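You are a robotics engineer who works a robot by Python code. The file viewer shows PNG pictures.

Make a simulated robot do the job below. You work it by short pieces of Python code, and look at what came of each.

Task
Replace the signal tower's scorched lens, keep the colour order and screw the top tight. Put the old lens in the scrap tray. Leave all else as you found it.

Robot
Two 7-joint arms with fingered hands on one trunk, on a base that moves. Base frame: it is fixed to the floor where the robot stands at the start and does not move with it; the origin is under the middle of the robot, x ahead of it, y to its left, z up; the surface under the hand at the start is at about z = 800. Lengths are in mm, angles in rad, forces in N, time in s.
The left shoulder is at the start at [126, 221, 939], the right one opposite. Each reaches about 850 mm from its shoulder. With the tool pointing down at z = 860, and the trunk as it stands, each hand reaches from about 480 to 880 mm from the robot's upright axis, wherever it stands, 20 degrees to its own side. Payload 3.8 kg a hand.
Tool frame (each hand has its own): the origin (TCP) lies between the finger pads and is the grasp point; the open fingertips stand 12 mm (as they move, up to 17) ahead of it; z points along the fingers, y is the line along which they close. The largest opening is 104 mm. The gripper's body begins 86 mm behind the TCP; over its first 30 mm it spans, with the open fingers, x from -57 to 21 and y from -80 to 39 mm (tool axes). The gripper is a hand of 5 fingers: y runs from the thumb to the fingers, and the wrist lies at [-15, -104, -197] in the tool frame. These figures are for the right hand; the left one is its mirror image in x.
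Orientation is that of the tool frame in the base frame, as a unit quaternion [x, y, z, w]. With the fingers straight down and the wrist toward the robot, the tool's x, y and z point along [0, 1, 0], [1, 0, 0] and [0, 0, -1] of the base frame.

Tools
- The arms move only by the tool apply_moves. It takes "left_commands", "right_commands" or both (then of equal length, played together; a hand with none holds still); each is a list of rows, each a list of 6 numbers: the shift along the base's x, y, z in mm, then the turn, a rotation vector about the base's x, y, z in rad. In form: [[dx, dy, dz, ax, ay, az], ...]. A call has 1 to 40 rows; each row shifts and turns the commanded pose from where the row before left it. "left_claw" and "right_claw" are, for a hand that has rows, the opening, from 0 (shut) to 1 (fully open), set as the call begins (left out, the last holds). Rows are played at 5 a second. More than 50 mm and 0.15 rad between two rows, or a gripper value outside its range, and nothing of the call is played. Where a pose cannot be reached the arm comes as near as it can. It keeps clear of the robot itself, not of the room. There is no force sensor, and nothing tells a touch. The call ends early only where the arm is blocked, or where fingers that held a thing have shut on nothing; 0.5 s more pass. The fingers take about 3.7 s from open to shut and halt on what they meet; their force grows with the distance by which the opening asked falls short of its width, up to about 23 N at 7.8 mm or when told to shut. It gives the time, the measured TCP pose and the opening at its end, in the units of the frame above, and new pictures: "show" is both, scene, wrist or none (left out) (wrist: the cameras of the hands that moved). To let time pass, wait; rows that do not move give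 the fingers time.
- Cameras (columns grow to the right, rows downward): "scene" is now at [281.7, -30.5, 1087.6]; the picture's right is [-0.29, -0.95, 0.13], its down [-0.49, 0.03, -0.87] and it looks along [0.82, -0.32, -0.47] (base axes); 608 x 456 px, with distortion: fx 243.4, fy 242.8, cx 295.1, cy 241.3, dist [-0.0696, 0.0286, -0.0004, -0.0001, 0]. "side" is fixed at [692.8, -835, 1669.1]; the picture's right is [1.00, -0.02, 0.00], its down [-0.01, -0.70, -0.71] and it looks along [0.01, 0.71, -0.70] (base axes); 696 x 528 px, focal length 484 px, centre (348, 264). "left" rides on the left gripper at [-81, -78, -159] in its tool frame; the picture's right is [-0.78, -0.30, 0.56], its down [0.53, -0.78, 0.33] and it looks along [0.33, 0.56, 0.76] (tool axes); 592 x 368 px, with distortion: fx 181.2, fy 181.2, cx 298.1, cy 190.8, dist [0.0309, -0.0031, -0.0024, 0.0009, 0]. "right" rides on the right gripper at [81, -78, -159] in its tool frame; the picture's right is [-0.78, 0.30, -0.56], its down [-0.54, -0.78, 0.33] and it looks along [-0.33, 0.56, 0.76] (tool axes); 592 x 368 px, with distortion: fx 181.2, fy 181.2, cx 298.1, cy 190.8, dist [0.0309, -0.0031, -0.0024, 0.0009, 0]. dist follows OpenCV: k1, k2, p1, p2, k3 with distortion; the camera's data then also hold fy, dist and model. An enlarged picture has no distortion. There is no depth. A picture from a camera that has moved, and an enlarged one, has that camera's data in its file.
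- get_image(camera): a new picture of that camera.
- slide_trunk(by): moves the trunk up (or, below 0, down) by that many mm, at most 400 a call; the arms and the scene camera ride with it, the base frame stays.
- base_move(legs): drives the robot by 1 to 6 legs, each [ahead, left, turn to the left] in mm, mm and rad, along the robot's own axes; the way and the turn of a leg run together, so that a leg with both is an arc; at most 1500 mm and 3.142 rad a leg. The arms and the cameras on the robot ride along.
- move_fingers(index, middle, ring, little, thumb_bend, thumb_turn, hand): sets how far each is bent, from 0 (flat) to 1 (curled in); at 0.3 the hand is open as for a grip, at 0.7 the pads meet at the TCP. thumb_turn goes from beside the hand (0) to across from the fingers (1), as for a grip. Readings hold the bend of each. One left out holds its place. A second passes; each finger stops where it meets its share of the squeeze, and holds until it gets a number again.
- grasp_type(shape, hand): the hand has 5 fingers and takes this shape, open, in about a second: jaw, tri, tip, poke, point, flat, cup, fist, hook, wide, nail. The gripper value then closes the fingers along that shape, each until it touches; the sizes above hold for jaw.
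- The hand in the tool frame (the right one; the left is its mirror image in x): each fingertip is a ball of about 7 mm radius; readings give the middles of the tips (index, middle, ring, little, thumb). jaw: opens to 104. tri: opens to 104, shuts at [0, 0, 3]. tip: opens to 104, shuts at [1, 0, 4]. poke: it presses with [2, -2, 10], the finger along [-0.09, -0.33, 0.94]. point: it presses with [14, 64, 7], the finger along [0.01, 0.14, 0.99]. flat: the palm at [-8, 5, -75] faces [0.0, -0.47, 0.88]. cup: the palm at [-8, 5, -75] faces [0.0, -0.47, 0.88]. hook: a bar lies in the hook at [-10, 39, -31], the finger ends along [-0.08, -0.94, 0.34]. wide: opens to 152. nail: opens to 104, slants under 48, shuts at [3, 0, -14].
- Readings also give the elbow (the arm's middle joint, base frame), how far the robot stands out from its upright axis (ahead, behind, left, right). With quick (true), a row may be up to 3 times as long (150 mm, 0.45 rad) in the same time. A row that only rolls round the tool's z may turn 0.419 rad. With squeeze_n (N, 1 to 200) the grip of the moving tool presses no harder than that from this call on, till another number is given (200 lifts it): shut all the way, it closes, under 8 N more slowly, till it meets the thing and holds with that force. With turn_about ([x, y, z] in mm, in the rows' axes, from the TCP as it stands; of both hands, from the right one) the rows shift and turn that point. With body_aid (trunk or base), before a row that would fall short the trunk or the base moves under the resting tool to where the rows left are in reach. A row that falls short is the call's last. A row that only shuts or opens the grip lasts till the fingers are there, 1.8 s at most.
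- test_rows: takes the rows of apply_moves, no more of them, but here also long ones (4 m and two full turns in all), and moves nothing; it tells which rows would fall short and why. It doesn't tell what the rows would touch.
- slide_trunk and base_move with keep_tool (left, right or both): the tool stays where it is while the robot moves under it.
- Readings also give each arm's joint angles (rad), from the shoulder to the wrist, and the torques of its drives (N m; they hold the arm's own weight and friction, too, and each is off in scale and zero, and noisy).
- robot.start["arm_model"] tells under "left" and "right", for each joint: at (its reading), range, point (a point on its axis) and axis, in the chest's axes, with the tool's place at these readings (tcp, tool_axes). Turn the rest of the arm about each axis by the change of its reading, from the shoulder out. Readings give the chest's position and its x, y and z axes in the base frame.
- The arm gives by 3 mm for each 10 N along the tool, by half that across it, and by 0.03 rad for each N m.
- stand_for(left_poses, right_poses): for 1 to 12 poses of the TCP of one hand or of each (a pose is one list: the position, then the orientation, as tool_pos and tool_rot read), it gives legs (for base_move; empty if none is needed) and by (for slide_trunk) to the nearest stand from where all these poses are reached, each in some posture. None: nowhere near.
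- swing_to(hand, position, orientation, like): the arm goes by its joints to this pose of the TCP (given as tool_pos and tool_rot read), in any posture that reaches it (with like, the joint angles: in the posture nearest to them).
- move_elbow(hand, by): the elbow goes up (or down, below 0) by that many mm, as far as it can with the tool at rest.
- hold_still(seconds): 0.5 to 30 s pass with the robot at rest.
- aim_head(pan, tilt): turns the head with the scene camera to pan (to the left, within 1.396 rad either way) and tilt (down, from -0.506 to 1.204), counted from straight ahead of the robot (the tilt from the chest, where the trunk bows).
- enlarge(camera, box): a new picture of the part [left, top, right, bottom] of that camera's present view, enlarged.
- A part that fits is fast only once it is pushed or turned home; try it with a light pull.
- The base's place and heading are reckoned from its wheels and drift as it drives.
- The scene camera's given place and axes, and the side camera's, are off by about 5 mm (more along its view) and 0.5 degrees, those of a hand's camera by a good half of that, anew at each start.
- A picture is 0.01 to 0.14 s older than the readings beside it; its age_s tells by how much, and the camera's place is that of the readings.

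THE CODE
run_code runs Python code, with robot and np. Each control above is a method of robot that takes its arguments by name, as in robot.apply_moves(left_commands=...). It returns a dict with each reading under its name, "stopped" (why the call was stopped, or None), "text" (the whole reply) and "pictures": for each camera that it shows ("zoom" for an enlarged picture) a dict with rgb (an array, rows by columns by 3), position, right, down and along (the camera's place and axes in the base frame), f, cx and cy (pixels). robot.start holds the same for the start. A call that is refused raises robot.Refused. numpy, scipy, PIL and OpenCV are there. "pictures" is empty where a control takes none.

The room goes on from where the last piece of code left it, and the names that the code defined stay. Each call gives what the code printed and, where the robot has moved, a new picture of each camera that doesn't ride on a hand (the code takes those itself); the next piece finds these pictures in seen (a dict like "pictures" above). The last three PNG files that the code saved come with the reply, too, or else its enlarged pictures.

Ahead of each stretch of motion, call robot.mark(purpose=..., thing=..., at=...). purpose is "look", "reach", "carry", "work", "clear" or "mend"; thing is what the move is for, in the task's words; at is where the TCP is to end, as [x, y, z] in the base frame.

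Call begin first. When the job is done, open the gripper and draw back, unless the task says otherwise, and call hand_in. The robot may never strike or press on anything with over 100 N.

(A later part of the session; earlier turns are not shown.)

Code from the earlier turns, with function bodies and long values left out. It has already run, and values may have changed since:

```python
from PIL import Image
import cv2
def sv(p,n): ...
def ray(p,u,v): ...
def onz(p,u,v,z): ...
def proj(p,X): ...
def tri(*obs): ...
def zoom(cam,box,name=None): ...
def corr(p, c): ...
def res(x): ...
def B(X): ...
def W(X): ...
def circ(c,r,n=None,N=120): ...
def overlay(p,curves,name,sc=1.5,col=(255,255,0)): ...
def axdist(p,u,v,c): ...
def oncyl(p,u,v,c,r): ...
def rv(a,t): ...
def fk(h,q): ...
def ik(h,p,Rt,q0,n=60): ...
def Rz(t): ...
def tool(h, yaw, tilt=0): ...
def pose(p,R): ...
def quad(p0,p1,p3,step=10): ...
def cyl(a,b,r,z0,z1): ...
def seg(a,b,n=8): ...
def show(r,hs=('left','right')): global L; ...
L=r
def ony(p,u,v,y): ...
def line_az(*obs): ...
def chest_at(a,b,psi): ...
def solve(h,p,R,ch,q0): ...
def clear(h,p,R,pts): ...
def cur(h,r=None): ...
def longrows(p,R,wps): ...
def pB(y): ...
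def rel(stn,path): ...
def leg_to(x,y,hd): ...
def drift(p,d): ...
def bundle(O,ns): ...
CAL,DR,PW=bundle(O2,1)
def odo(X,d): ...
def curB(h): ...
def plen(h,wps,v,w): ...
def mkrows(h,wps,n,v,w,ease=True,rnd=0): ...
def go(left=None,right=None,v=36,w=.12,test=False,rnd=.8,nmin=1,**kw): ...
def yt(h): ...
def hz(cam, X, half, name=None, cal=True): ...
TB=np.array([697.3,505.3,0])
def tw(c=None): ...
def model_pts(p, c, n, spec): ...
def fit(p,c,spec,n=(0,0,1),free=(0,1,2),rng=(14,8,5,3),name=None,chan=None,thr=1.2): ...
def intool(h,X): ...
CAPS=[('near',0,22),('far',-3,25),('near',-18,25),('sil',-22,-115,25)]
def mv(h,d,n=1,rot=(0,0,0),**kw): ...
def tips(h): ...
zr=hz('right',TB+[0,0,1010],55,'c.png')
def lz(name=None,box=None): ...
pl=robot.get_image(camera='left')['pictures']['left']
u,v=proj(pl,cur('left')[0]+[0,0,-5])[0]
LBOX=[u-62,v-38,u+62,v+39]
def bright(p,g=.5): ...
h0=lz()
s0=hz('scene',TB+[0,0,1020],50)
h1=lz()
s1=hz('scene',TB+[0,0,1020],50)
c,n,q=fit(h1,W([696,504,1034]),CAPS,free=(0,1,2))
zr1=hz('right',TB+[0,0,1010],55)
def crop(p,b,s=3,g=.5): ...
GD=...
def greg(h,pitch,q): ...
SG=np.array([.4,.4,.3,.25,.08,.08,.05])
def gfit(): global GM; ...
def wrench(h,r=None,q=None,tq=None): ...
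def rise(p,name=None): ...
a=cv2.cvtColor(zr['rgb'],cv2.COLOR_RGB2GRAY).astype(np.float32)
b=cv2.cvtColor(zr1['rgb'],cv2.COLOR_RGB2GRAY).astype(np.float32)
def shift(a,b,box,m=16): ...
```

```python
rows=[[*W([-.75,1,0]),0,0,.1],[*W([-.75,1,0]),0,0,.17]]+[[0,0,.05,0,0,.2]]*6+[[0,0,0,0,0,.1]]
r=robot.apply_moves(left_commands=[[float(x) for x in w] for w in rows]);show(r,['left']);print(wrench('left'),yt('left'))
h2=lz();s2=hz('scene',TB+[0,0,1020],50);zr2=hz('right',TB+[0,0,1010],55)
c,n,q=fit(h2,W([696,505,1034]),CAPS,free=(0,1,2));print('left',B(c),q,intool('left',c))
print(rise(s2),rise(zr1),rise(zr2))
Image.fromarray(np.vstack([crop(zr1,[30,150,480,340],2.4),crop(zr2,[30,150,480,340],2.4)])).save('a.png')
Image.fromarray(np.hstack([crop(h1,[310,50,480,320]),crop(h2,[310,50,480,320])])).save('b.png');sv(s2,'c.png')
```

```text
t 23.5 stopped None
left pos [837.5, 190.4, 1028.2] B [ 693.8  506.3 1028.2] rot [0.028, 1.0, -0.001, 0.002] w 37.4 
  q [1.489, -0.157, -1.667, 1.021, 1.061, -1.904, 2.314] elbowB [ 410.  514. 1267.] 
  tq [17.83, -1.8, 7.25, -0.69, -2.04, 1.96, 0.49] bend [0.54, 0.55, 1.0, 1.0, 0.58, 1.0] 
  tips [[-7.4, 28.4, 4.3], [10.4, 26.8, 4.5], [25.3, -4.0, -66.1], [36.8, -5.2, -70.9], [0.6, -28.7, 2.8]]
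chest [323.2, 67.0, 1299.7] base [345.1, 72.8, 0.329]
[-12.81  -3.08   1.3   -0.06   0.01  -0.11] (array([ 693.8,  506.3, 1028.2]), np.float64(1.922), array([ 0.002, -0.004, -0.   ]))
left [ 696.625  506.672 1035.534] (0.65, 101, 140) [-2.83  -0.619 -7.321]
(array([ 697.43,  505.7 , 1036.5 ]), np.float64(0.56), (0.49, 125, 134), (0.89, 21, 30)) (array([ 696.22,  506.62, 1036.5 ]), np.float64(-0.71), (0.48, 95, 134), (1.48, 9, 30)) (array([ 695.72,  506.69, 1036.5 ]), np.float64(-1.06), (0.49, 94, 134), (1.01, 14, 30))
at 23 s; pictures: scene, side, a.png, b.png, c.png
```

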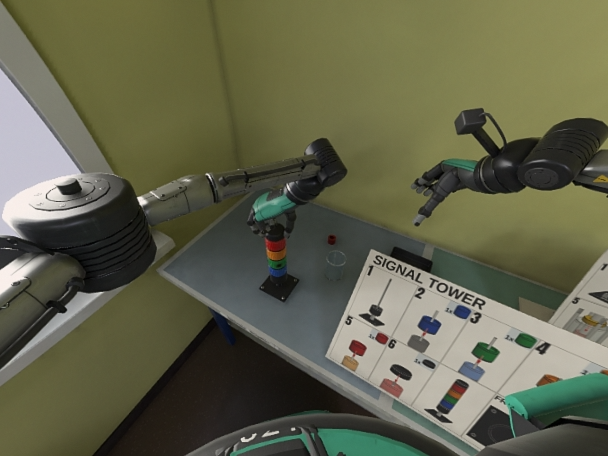

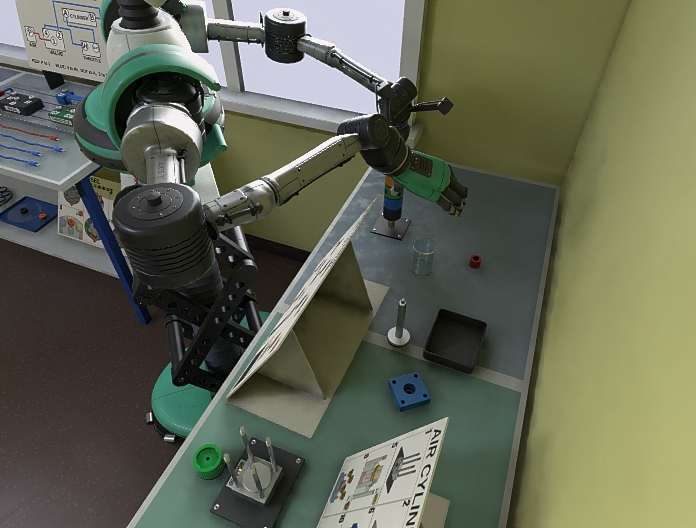

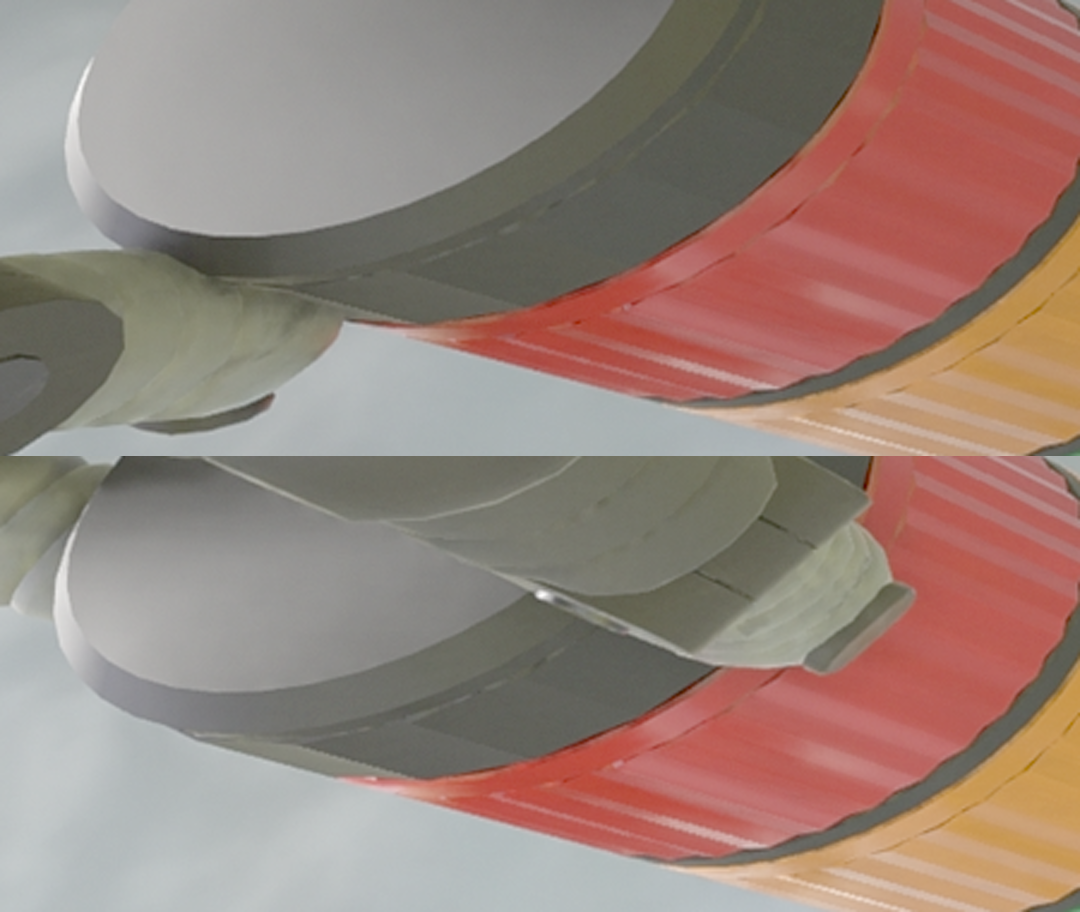

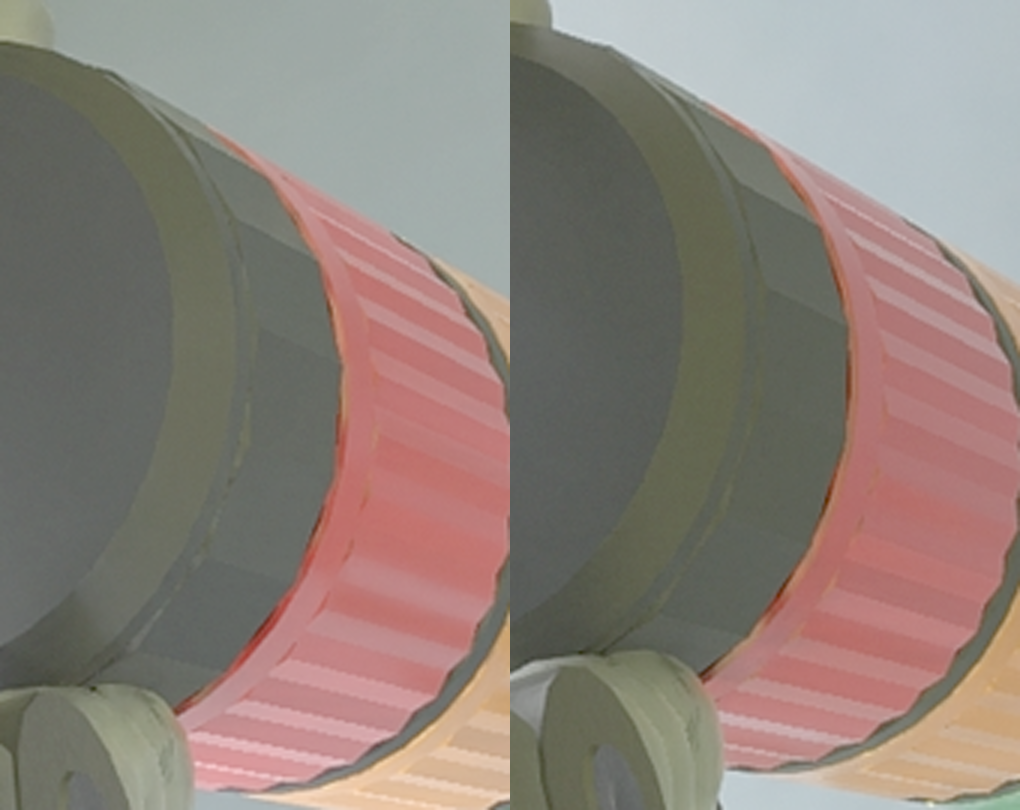

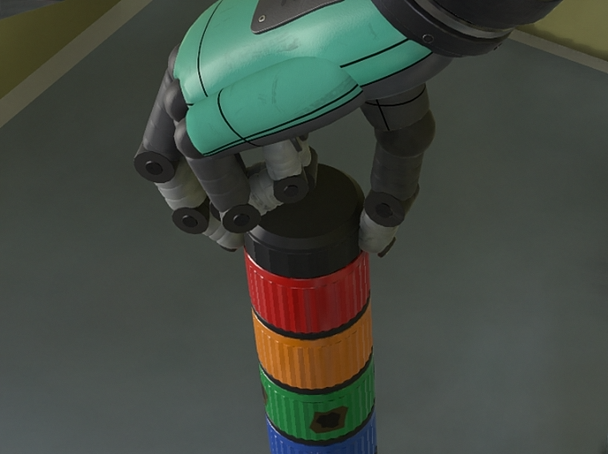

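```python
def spin(ang,d=(0,0,0),step=.36):
    n=int(np.ceil(abs(ang)/step))+1;sp=np.ones(n);sp[[0,-1]]=.5;sp/=sp.sum()
    return [[float(x) for x in np.r_[W(d),0,0,ang]*s] for s in sp]
Z=[[0.]*6]
print(robot.test_rows(left_commands=spin(-3.9))['text'][:200])
rows=Z+spin(-3.4,[-1,0,0])
try:
    r=robot.apply_moves(left_commands=rows,left_claw=.62)
except robot.Refused as e:
    print(e); r=robot.apply_moves(left_commands=Z+spin(-3.3)+[[*map(float,W([-1,0,0])),0,0,-.1]],left_claw=.62)
show(r,['left']);print(wrench('left'),yt('left'))
h=lz();s=hz('scene',TB+[0,0,1020],50,'b.png')
for fr in [(0,1),(0,1,2)]:
    c,n,q=fit(h,W([695,505,1035.5]),CAPS,free=fr,name='a.png');print('left',B(c),q,intool('left',c))
print(rise(s))
```

```text
left hand would fall short: row 11, 12 (row 11: the arm is stretched; short by 1.0 mm and 0.052 rad; the last pose is in reach with the trunk moved by -100.0 mm; with body_aid the robot looks for a pl
t 27.4 stopped None
left pos [838.2, 188.5, 1029.8] B [ 695.2  504.8 1029.8] rot [0.988, -0.157, 0.0, 0.004] w 64.7 
  q [1.424, 0.044, -1.478, 0.728, 2.049, -1.497, -1.587] elbowB [ 378.  562. 1255.] 
  tq [18.21, -0.94, 5.42, 1.22, 0.68, 0.03, 0.05] bend [0.45, 0.45, 0.95, 0.96, 0.45, 1.0] 
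  tips [[-10.0, 40.0, 4.1], [9.6, 38.2, 4.9], [25.1, -7.4, -54.8], [35.8, -8.2, -61.8], [-0.1, -41.1, 3.6]]
chest [324.7, 67.4, 1301.8] base [345.2, 72.8, 0.329]
[ 0.17  0.29 -0.31  0.23 -0.02 -0.03] (array([ 695.2,  504.8, 1029.8]), np.float64(-1.479), array([-0.008,  0.001, -0.   ]))
left [ 693.894  503.325 1035.5  ] (0.7, 102, 140) [-1.412  1.406 -5.691]
left [ 693.741  503.451 1035.824] (0.71, 102, 140) [-1.552  1.269 -6.016]
(array([ 697.59,  505.92, 1036.5 ]), np.float64(0.41), (0.38, 124, 134), (0.38, 26, 30))
at 27 s; pictures: scene, side, b.png, a.png
```

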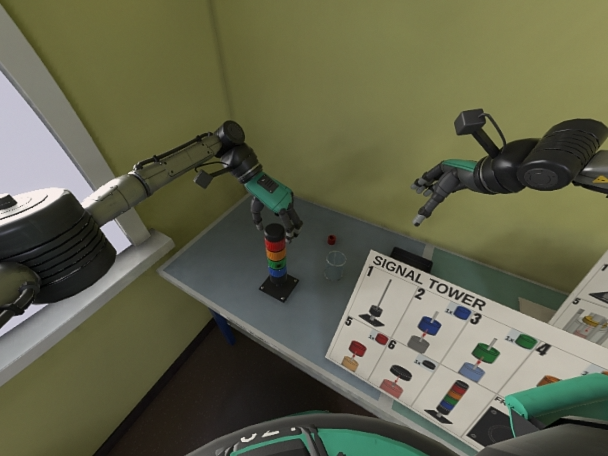

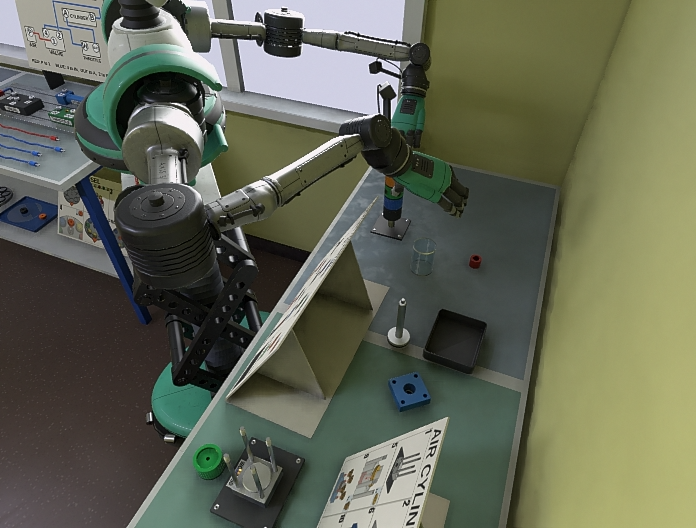

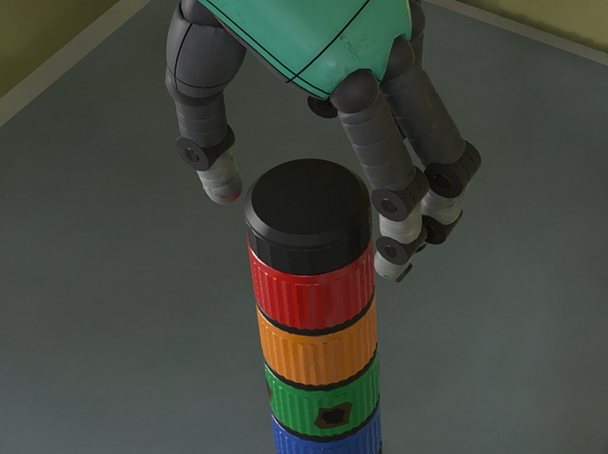

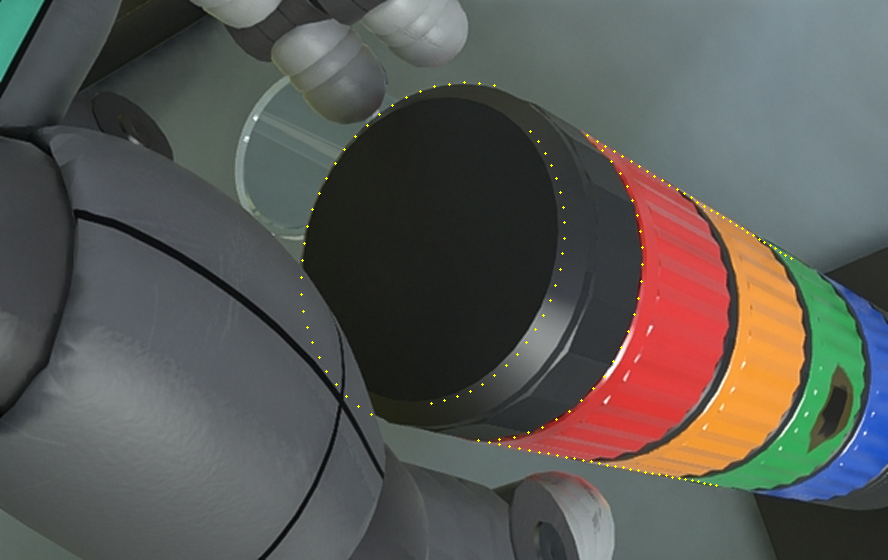

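```python
CAPS=[('near',0,21.3),('far',-3,25),('near',-18,25),('sil',-22,-115,25)]
turned=3.22
def look_cap(name=True):
    h=lz();s=hz('scene',TB+[0,0,1020],50)
    c,n,q=fit(h,W([695,505,1035.5]),[('sil',-25,-115,25),('near',-53.5,25),('near',-89,25)],free=(0,1),rng=(14,8,4,2))
    c2,n,q2=fit(h,c,[('near',0,21.3),('far',-3,25),('near',-18,25)],free=(2,),rng=(12,6,3),name='a.png')
    sv(s,'b.png');print('tower in tool',intool('left',c).round(1),'cap rise (hand cam)',round(c2[2]-c[2],2),q2,'scene',rise(s)[1:],'wrench',wrench('left'))
    return c2[2]-c[2]
look_cap()
r=robot.apply_moves(left_commands=Z+spin(3.45,[0,0,1.6],.3),left_claw=0);show(r,['left']);turned+=3.45
look_cap()
```

```text
tower in tool [-2.   0.9 -5.7] cap rise (hand cam) 1.54 (0.76, 72, 78) scene (np.float64(0.42), (0.38, 124, 134), (0.38, 26, 30)) wrench [ 0.17  0.29 -0.31  0.23 -0.02 -0.03]
t 31.6 stopped None
left pos [839.4, 189.9, 1029.6] B [ 695.7  506.6 1029.6] rot [0.005, 1.0, 0.002, 0.003] w 38.3 
  q [1.489, -0.178, -1.672, 0.981, 1.077, -1.916, 2.342] elbowB [ 411.  509. 1270.] 
  tq [17.61, -0.91, 6.57, -0.57, -1.44, 0.16, 0.26] bend [0.55, 0.54, 1.0, 1.0, 0.58, 1.0] 
  tips [[-7.7, 26.9, 4.6], [9.7, 28.1, 4.0], [25.2, -4.3, -65.3], [36.7, -6.7, -71.5], [1.8, -28.6, 3.2]]
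chest [323.9, 67.2, 1301.5] base [345.2, 72.9, 0.329]
tower in tool [ 0.9  0.4 -5.9] cap rise (hand cam) -0.72 (1.28, 62, 78) scene (np.float64(1.42), (0.44, 126, 134), (1.33, 24, 30)) wrench [-5.22 -0.79 -1.73 -0.07  0.03 -0.1 ]
at 32 s; pictures: scene, side, a.png, b.png
```

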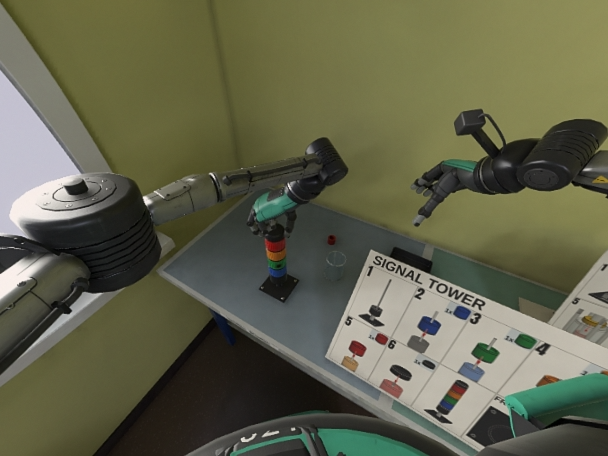

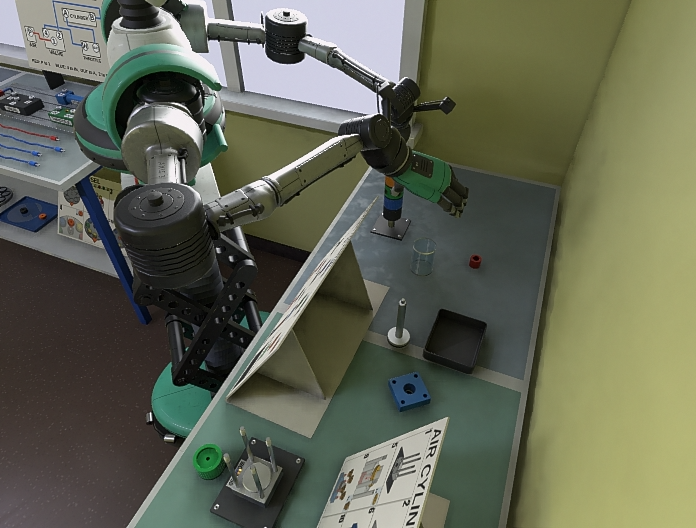

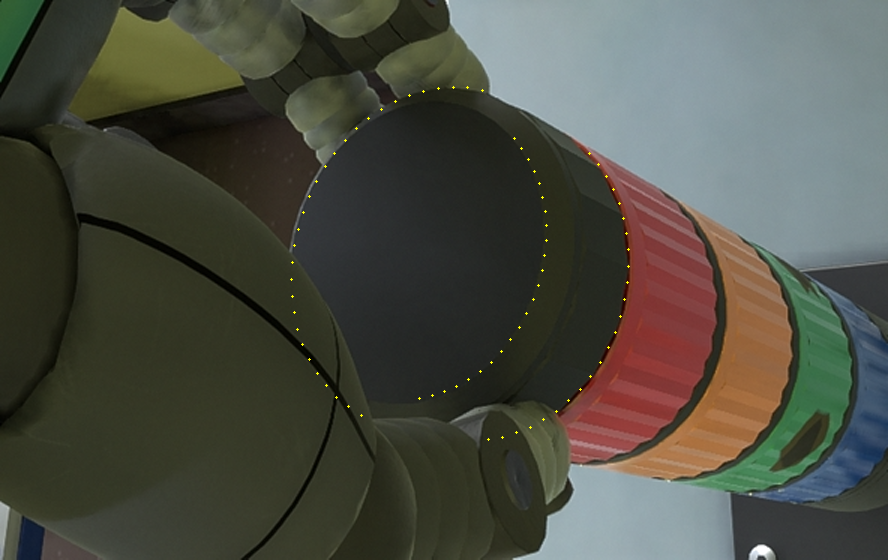

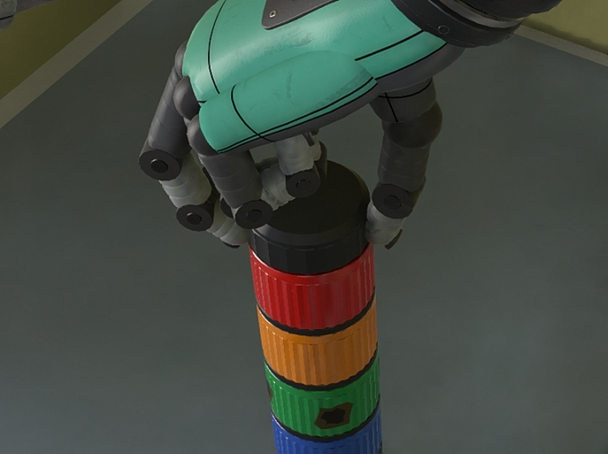

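```python
HS=np.arange(965,1055,.1)
def strip(p,c=None,a0=-.5,a1=.5):
    c=W(np.array([697.5,505.8,0]) if c is None else c);d=p['position']-c;a=np.arctan2(d[1],d[0])+np.linspace(a0,a1,100)
    X=np.stack([np.broadcast_to(c[0]+25*np.cos(a),(len(HS),100)),np.broadcast_to(c[1]+25*np.sin(a),(len(HS),100)),np.broadcast_to(HS[:,None],(len(HS),100))],-1)
    uv=proj(p,X.reshape(-1,3)).reshape(len(HS),100,2).astype(np.float32)
    return cv2.remap(p['rgb'],uv[...,0],uv[...,1],cv2.INTER_CUBIC)
STR=[]
def gap(p,c=None):
    s=strip(p,c);m=s[:,30:70].astype(float).mean(1);red=(m[:,0]-m[:,1])/(m[:,0]+m[:,1]+10)
    i=np.searchsorted(HS,1000);j=i
    while red[j]>.2 and j<len(HS)-1: j+=1
    k=i;lv=m[i-100:i,0].mean()*.6
    while m[k,0]>lv and k>0: k-=1
    STR.append(np.roll(s,220-k,0)[::-1]);Image.fromarray((255*(np.hstack(STR[-12:])/255.)**.5).astype(np.uint8)).save('c.png')
    return round(HS[j]-HS[k],2)
print([gap(x) for x in (s0,s1,s2,hz('scene',TB+[0,0,1020],50))])
def stroke(ang=3.45,lift=1.8,back=1.1):
    global turned
    r=robot.apply_moves(left_commands=Z+spin(-ang,[0,0,-back],.38),left_claw=.62)
    assert r['stopped'] is None,r['text']
    r=robot.apply_moves(left_commands=Z+spin(ang,[0,0,lift],.3),left_claw=0);show(r,['left']);turned+=ang
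    s=hz('scene',TB+[0,0,1020],50,'b.png');lz('a.png');g=gap(s);print('turned',round(turned/6.283,2),'gap',g,'wrench',wrench('left'));return g
stroke()
```

```text
[np.float64(32.6), np.float64(32.4), np.float64(32.7), np.float64(33.2)]
t 40.2 stopped None
left pos [837.6, 189.0, 1030.9] B [ 694.4  505.  1030.9] rot [0.004, 1.0, 0.002, 0.001] w 38.1 
  q [1.475, -0.178, -1.641, 0.976, 1.044, -1.936, 2.33] elbowB [ 414.  509. 1264.] 
  tq [17.0, -1.2, 6.1, -0.45, -1.52, 0.84, 0.35] bend [0.55, 0.56, 1.0, 1.0, 0.58, 1.0] 
  tips [[-8.1, 27.0, 4.2], [9.8, 26.2, 2.9], [25.2, -3.7, -65.3], [36.4, -5.8, -70.8], [1.9, -29.0, 3.2]]
chest [323.7, 67.3, 1301.0] base [345.2, 72.9, 0.329]
turned 1.61 gap 33.8 wrench [-7.75 -1.59  1.12 -0.12  0.01 -0.13]
at 40 s; pictures: scene, side, b.png, a.png, c.png
```

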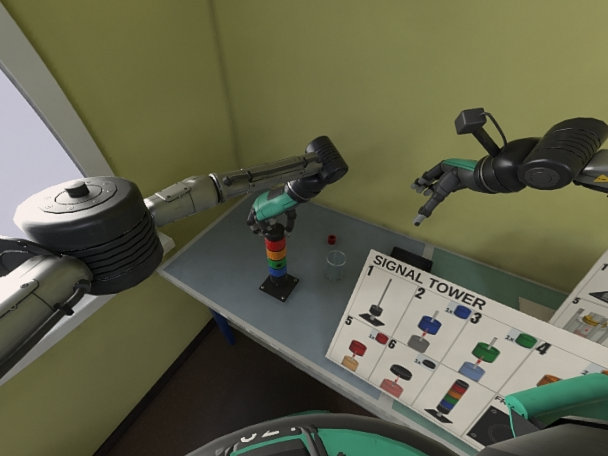

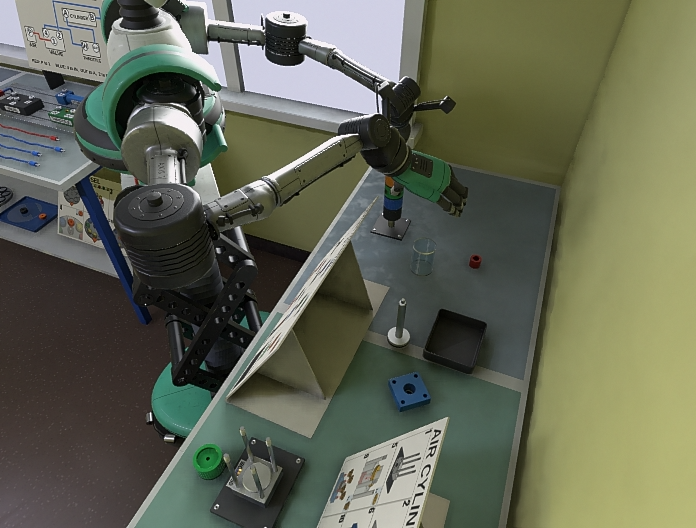

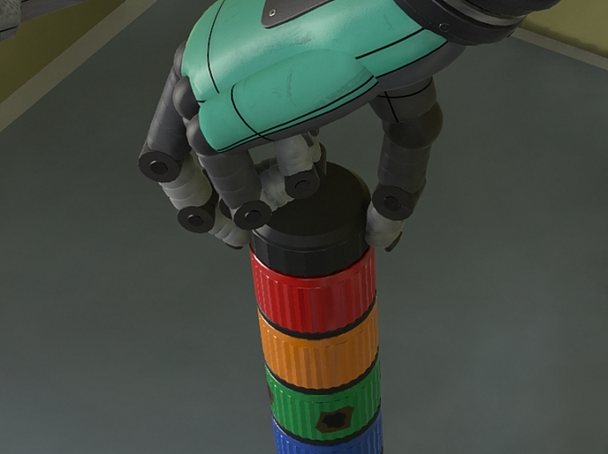

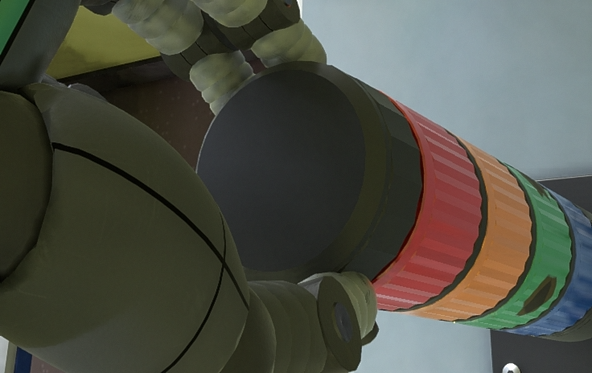

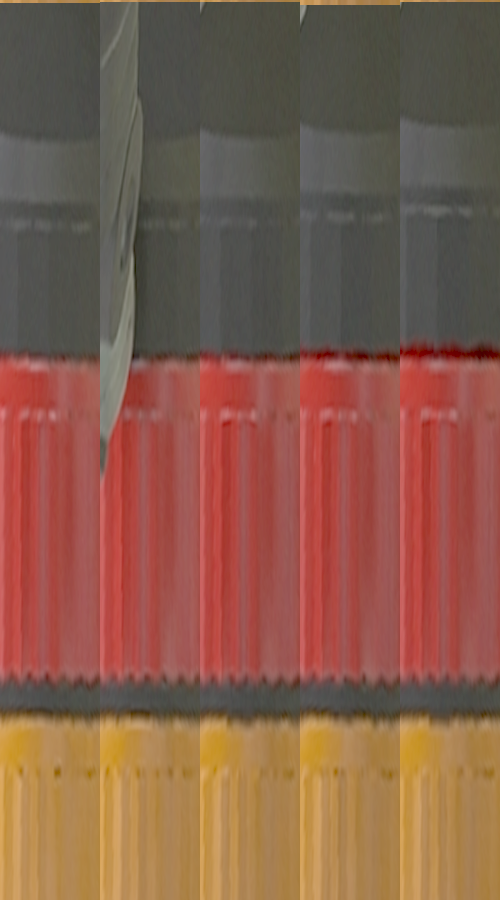

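```python
g0=33.8
for i in range(3):
    g=stroke(lift=3.0,back=1.6 if i==0 else 2.45)
    dg=g-g0;g0=g
    if dg>1.0 or dg<.25: break
```

```text
t 48.7 stopped None
left pos [838.3, 189.6, 1030.6] B [ 694.8  505.9 1030.6] rot [0.004, 1.0, 0.001, 0.0] w 37.1 
  q [1.499, -0.178, -1.679, 0.981, 1.093, -1.918, 2.344] elbowB [ 413.  511. 1271.] 
  tq [19.23, -2.14, 7.16, -0.45, -1.77, 0.62, 0.31] bend [0.55, 0.55, 1.0, 1.0, 0.58, 1.0] 
  tips [[-7.8, 25.9, 3.8], [8.8, 27.4, 3.5], [25.4, -3.9, -65.9], [36.5, -5.6, -71.1], [1.1, -29.9, 2.5]]
chest [324.4, 67.8, 1299.5] base [345.2, 72.9, 0.329]
turned 2.16 gap 34.3 wrench [-7.67 -3.06 -3.78 -0.22  0.06 -0.09]
t 57.1 stopped None
left pos [836.6, 189.5, 1029.6] B [ 693.3  505.1 1029.6] rot [0.002, 1.0, 0.0, 0.0] w 37.1 
  q [1.473, -0.176, -1.642, 0.981, 1.051, -1.934, 2.337] elbowB [ 410.  511. 1264.] 
  tq [17.46, -2.49, 6.93, 0.06, -1.29, 1.07, 0.3] bend [0.54, 0.55, 1.0, 1.0, 0.58, 1.0] 
  tips [[-8.0, 26.8, 3.5], [8.6, 25.7, 3.8], [24.7, -3.3, -64.8], [37.1, -5.1, -69.6], [0.9, -29.0, 3.4]]
chest [324.0, 68.4, 1300.2] base [345.2, 72.8, 0.329]
turned 2.71 gap 34.9 wrench [-8.04 -3.75 -0.35 -0.06  0.11 -0.15]
t 65.8 stopped None
left pos [838.0, 189.2, 1031.2] B [ 694.7  505.4 1031.2] rot [0.005, 1.0, 0.001, 0.002] w 37.5 
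  q [1.518, -0.176, -1.705, 0.988, 1.127, -1.902, 2.353] elbowB [ 414.  510. 1274.] 
  tq [18.73, -1.4, 7.24, -0.34, -1.35, 0.62, 0.26] bend [0.55, 0.55, 1.0, 1.0, 0.55, 1.0] 
  tips [[-8.0, 26.6, 4.1], [10.0, 27.2, 3.8], [24.9, -4.2, -65.1], [37.6, -5.7, -69.8], [-0.4, -30.6, 3.2]]
chest [323.7, 67.3, 1300.1] base [345.2, 72.9, 0.329]
turned 3.26 gap 35.4 wrench [-5.83 -2.45 -3.27  0.14 -0.04 -0.02]
at 66 s; pictures: scene, side, b.png, a.png, c.png
```

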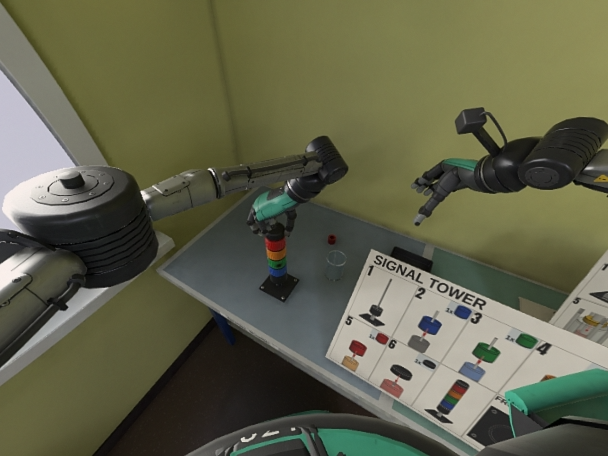

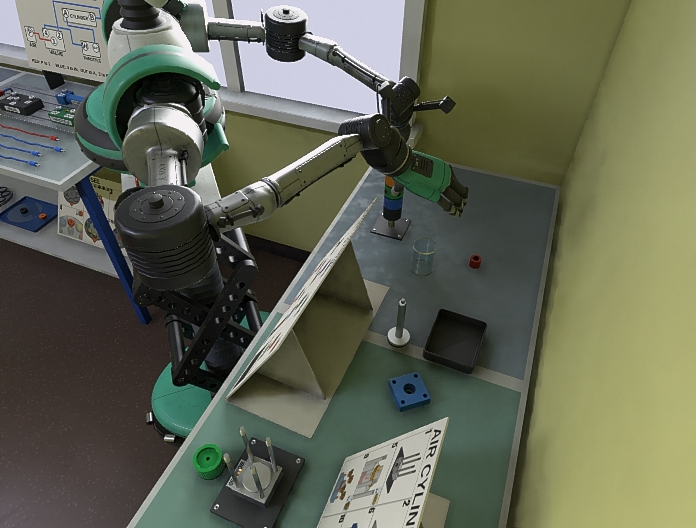

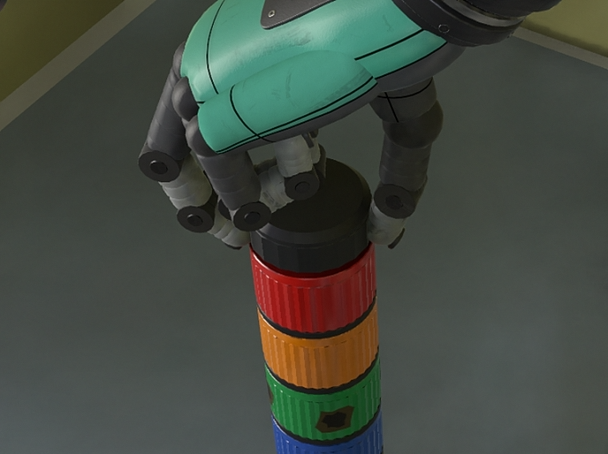

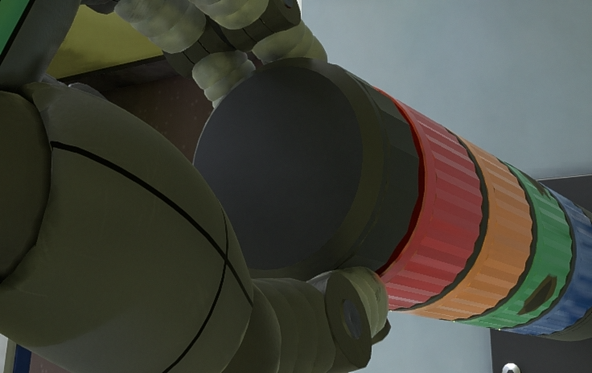

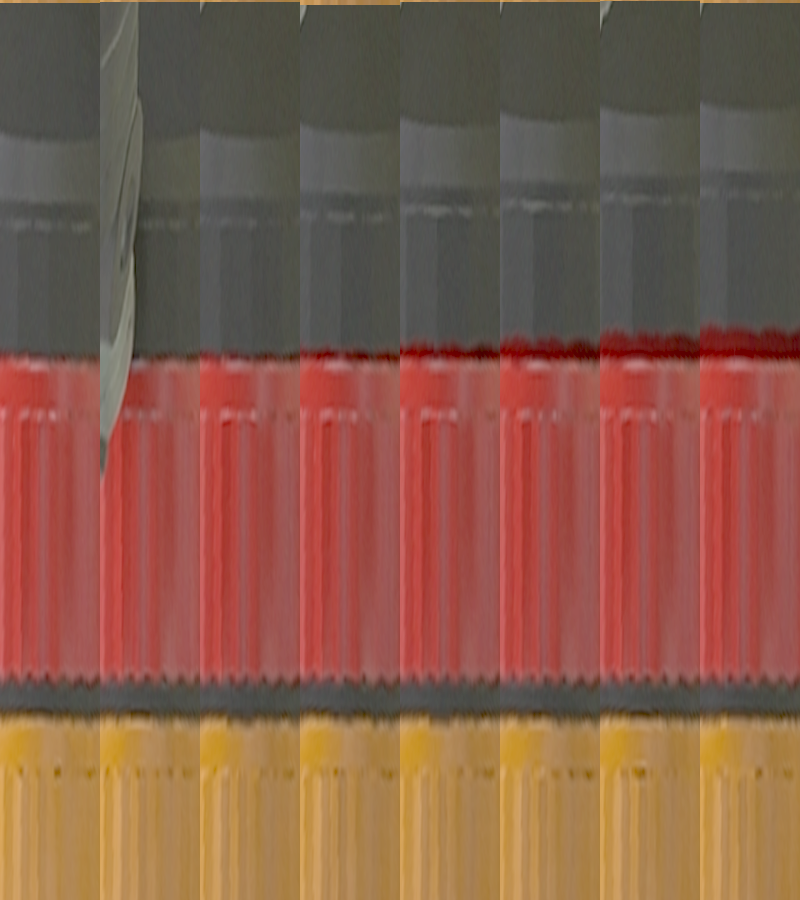

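```python
for i in range(3):
    g=stroke(lift=3.0,back=2.2)
    dg=g-g0;g0=g
    if dg>0.85 or dg<.3: break
```

```text
t 74.3 stopped None
left pos [837.9, 189.8, 1031.5] B [ 694.4  505.9 1031.5] rot [0.001, 1.0, 0.003, 0.001] w 36.4 
  q [1.487, -0.182, -1.667, 0.972, 1.075, -1.923, 2.339] elbowB [ 414.  511. 1267.] 
  tq [18.74, -2.17, 7.21, -0.16, -1.42, 0.5, 0.28] bend [0.55, 0.56, 1.0, 1.0, 0.58, 1.0] 
  tips [[-8.4, 27.1, 3.5], [9.0, 25.8, 4.1], [24.6, -4.9, -64.4], [36.5, -5.8, -70.1], [2.6, -29.6, 2.6]]
chest [323.7, 67.8, 1301.4] base [345.2, 72.9, 0.329]
turned 3.81 gap 35.9 wrench [-6.43 -2.98 -3.61 -0.06  0.1  -0.14]
t 82.9 stopped None
left pos [839.1, 188.7, 1033.4] B [ 695.9  505.4 1033.4] rot [0.004, 1.0, 0.002, 0.001] w 37.3 
  q [1.497, -0.176, -1.665, 0.981, 1.08, -1.925, 2.337] elbowB [ 415.  511. 1272.] 
  tq [15.89, -0.85, 5.79, -0.47, -0.84, -0.16, 0.06] bend [0.55, 0.55, 1.0, 1.0, 0.55, 1.0] 
  tips [[-8.9, 27.0, 3.6], [8.3, 27.1, 4.8], [25.5, -4.1, -64.7], [37.3, -5.4, -70.1], [-0.3, -29.8, 2.5]]
chest [324.4, 67.1, 1300.5] base [345.2, 72.9, 0.329]
turned 4.36 gap 40.7 wrench [-2.93 -0.34  0.72 -0.06  0.16 -0.07]
at 83 s; pictures: scene, side, b.png, a.png, c.png
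```

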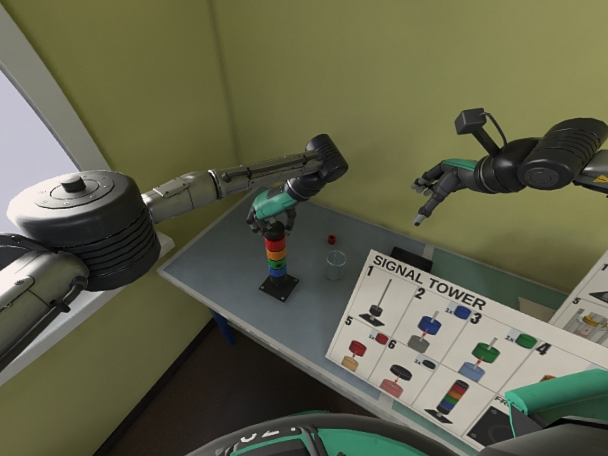

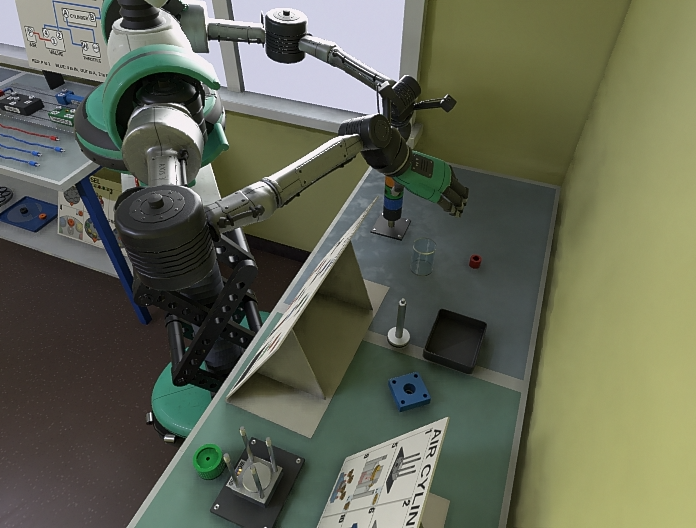

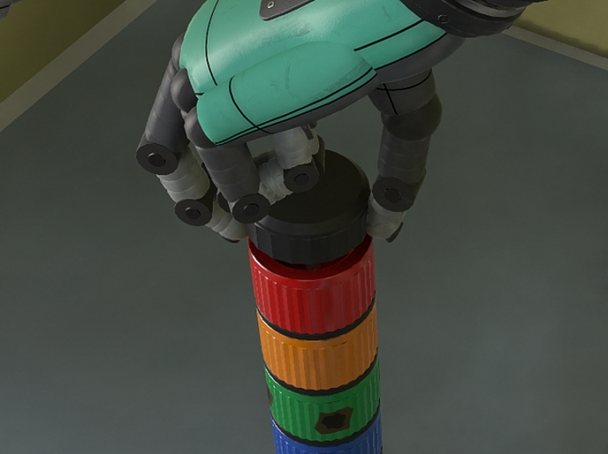

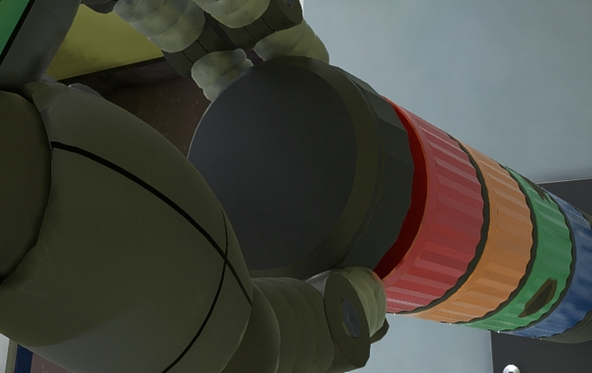

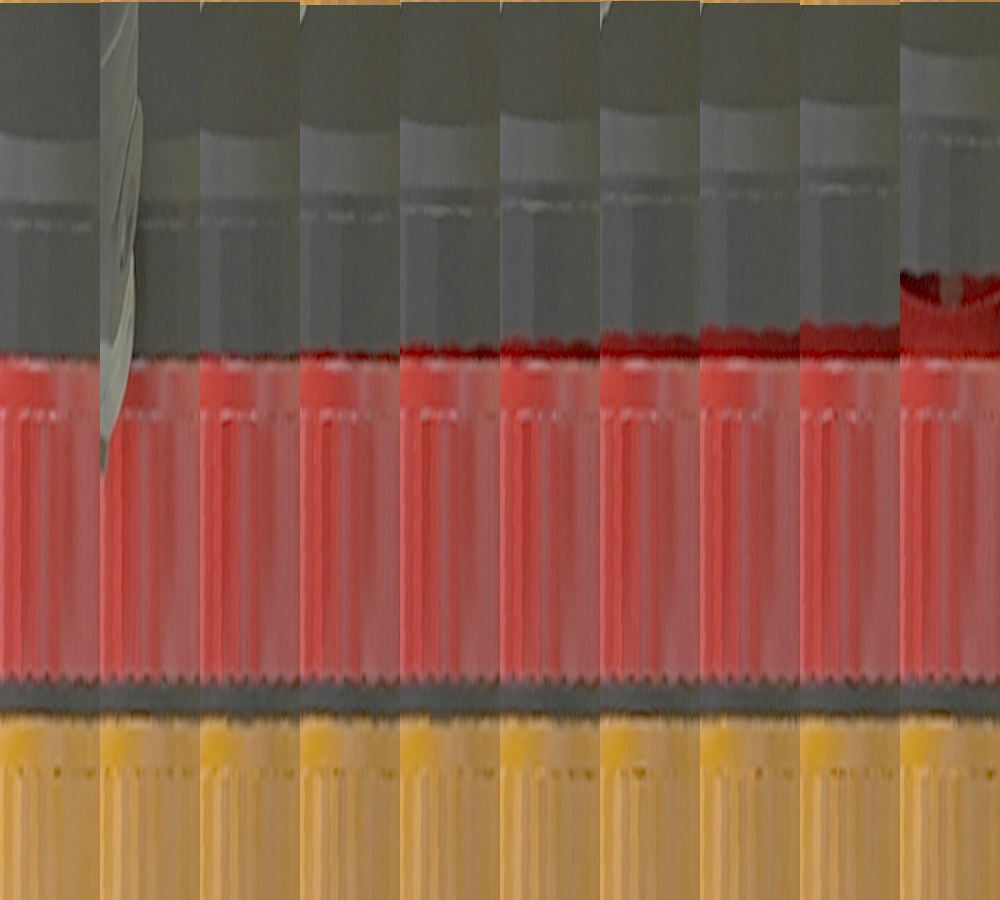

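```python
hfree=lz()
CP=np.array([650,690,0.])
robot.mark(purpose='carry',thing="tower's top, to set it aside",at=list(W(CP+[0,0,812])))
p,R=curB('left')
r=go(left=[(p+[0,0,40],R),([665,620,1060],tool('left',1.4)),(CP+[0,0,900],tool('left',.7)),(CP+[0,0,830],tool('left',.6))],rnd=.5)
print(wrench('left'))
h=lz();c,n,q=fit(h,cur('left')[0]+[0,0,9],CAPS[:3],free=(0,1,2),name='a.png');print(intool('left',c),q,B(c))
s=hz('scene',CP+[0,0,830],50,'b.png');s=hz('scene',TB+[0,0,1000],50);zr=hz('right',TB+[0,0,1010],50)
Image.fromarray(np.vstack([s['rgb'][:,:592],zr['rgb']])).save('c.png')
```

```text
t 86.5 stopped None
left pos [869.8, 377.2, 829.2] B [649.5 690.6 829.2] rot [0.637, 0.771, 0.0, -0.003] w 37.1 
  q [1.269, 0.431, -1.92, 1.14, 0.778, -0.595, 1.152] elbowB [ 274.  626. 1203.] 
  tq [16.7, 0.81, 6.61, 0.33, -0.44, 0.38, 0.03] bend [0.55, 0.54, 1.0, 1.0, 0.55, 1.0] 
  tips [[-8.4, 25.7, 4.4], [9.3, 27.9, 4.1], [25.5, -4.1, -64.7], [37.3, -5.4, -70.1], [0.9, -28.9, 2.6]]
chest [323.5, 67.8, 1302.6] base [345.2, 72.9, 0.329]
[ 0.65 -2.79 -1.98 -0.35 -0.13  0.05]
[ 0.485  2.378 -7.788] (0.7, 62, 78) [651.268 692.335 836.981]
at 87 s; pictures: scene, side, a.png, b.png, c.png
```

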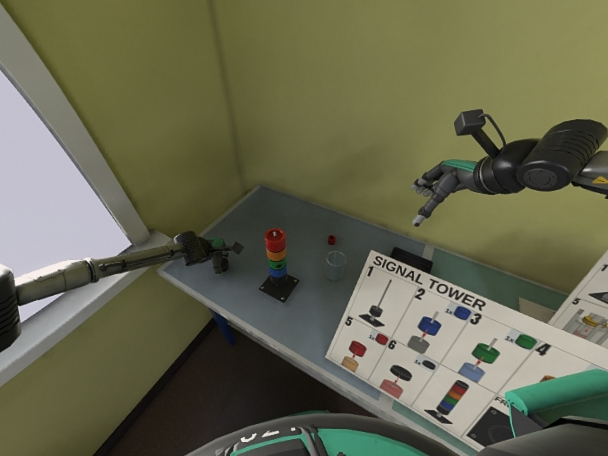

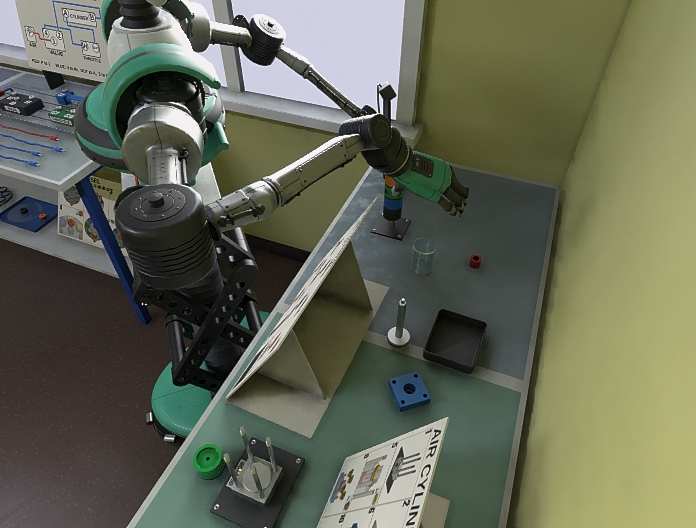

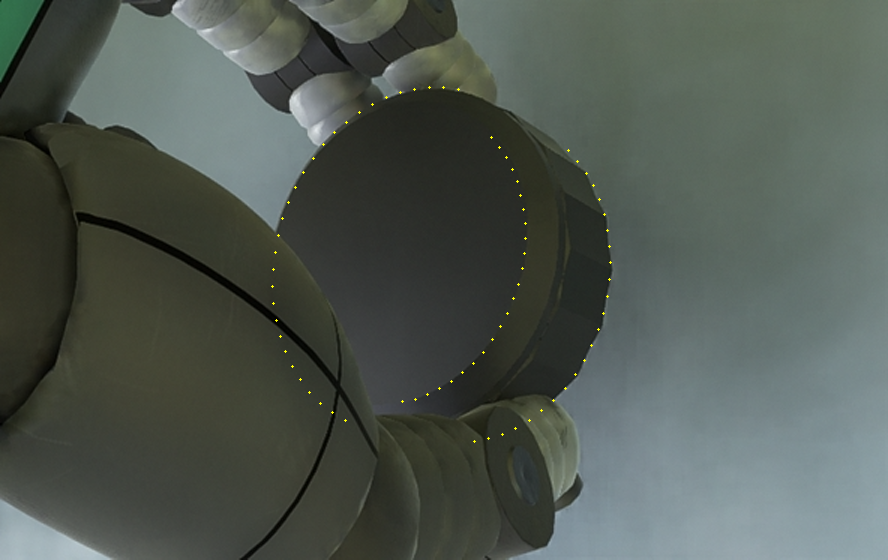

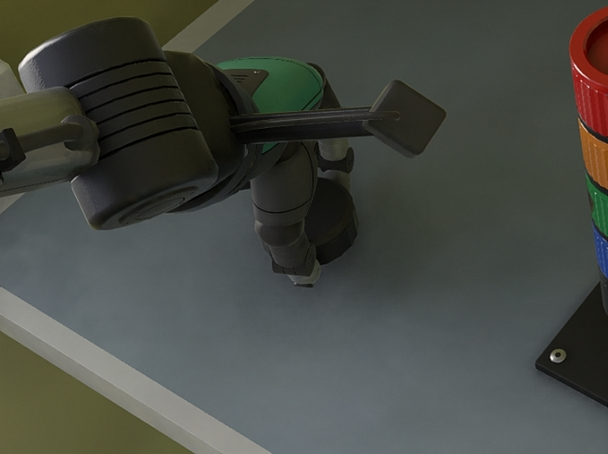

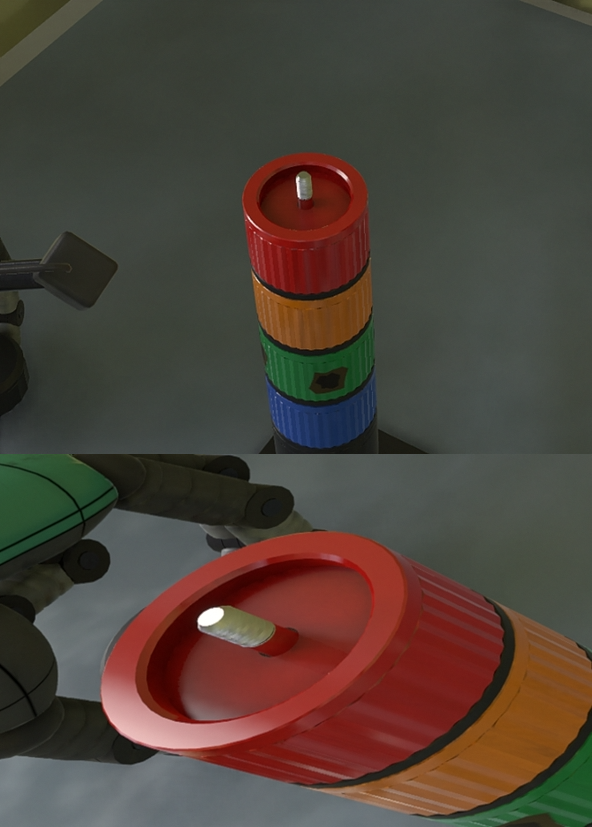

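```python
print('rod top',B(tri((s,303.5,175),(zr,211,617-454))[0]),tri((s,303.5,175),(zr,211,617-454))[1])
GD.append(('left',.021,L['left_joint angles'],L['left_joint torques']))
r=mv('left',[0,0,-17.5],4);print(wrench('left'))
h=lz();c,n,q=fit(h,cur('left')[0]+[0,0,9],CAPS[:3],free=(0,1,2));print(intool('left',c),q,B(c))
robot.mark(purpose='clear',thing="tower's top",at=list(cur('left')[0]))
r=mv('left',[0,0,0],1,left_claw=.72)
h=lz();c,n,q=fit(h,cur('left')[0]+[0,0,7],CAPS[:3],free=(0,1,2),name='a.png');print(intool('left',c),q,B(c));capW=c
print(wrench('left'))
```

```text
rod top [ 696.399  504.022 1030.484] [0.7, 0.7]
t 87.6 stopped None
left pos [870.1, 376.2, 812.8] B [650.2 689.8 812.8] rot [0.636, 0.772, 0.001, -0.002] w 38.4 
  q [1.229, 0.4, -1.916, 1.075, 0.763, -0.565, 1.152] elbowB [ 282.  617. 1192.] 
  tq [16.55, 0.39, 6.35, 0.12, -0.48, 0.4, 0.06] bend [0.55, 0.54, 1.0, 1.0, 0.55, 1.0] 
  tips [[-8.4, 25.7, 4.4], [9.3, 27.9, 4.1], [25.5, -4.1, -64.7], [37.3, -5.4, -70.1], [-0.7, -29.2, 2.3]]
chest [323.7, 67.5, 1302.6] base [345.2, 72.9, 0.329]
[-0.01 -1.11 -0.65 -0.31 -0.01 -0.04]
[ 1.848  2.807 -7.959] (0.79, 58, 78) [651.501 692.898 820.764]
t 89.3 stopped None
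left pos [869.9, 376.0, 812.6] B [650.1 689.5 812.6] rot [0.636, 0.772, 0.001, -0.002] w 76.8 
  q [1.229, 0.4, -1.915, 1.075, 0.759, -0.565, 1.155] elbowB [ 282.  617. 1192.] 
  tq [16.27, 0.23, 5.98, -0.1, -0.35, 0.35, -0.01] bend [0.41, 0.39, 0.96, 0.97, 0.41, 0.99] 
  tips [[-7.4, 44.3, 4.1], [9.2, 47.0, 4.6], [25.5, -7.1, -56.5], [37.5, -7.7, -61.6], [0.0, -46.2, 2.5]]
chest [323.6, 67.5, 1302.6] base [345.2, 72.9, 0.329]
[ 1.96   1.645 -4.831] (0.47, 72, 78) [650.363 692.081 817.438]
[ 0.14 -0.21  0.4  -0.01 -0.06  0.06]
at 89 s; pictures: scene, side, a.png
```

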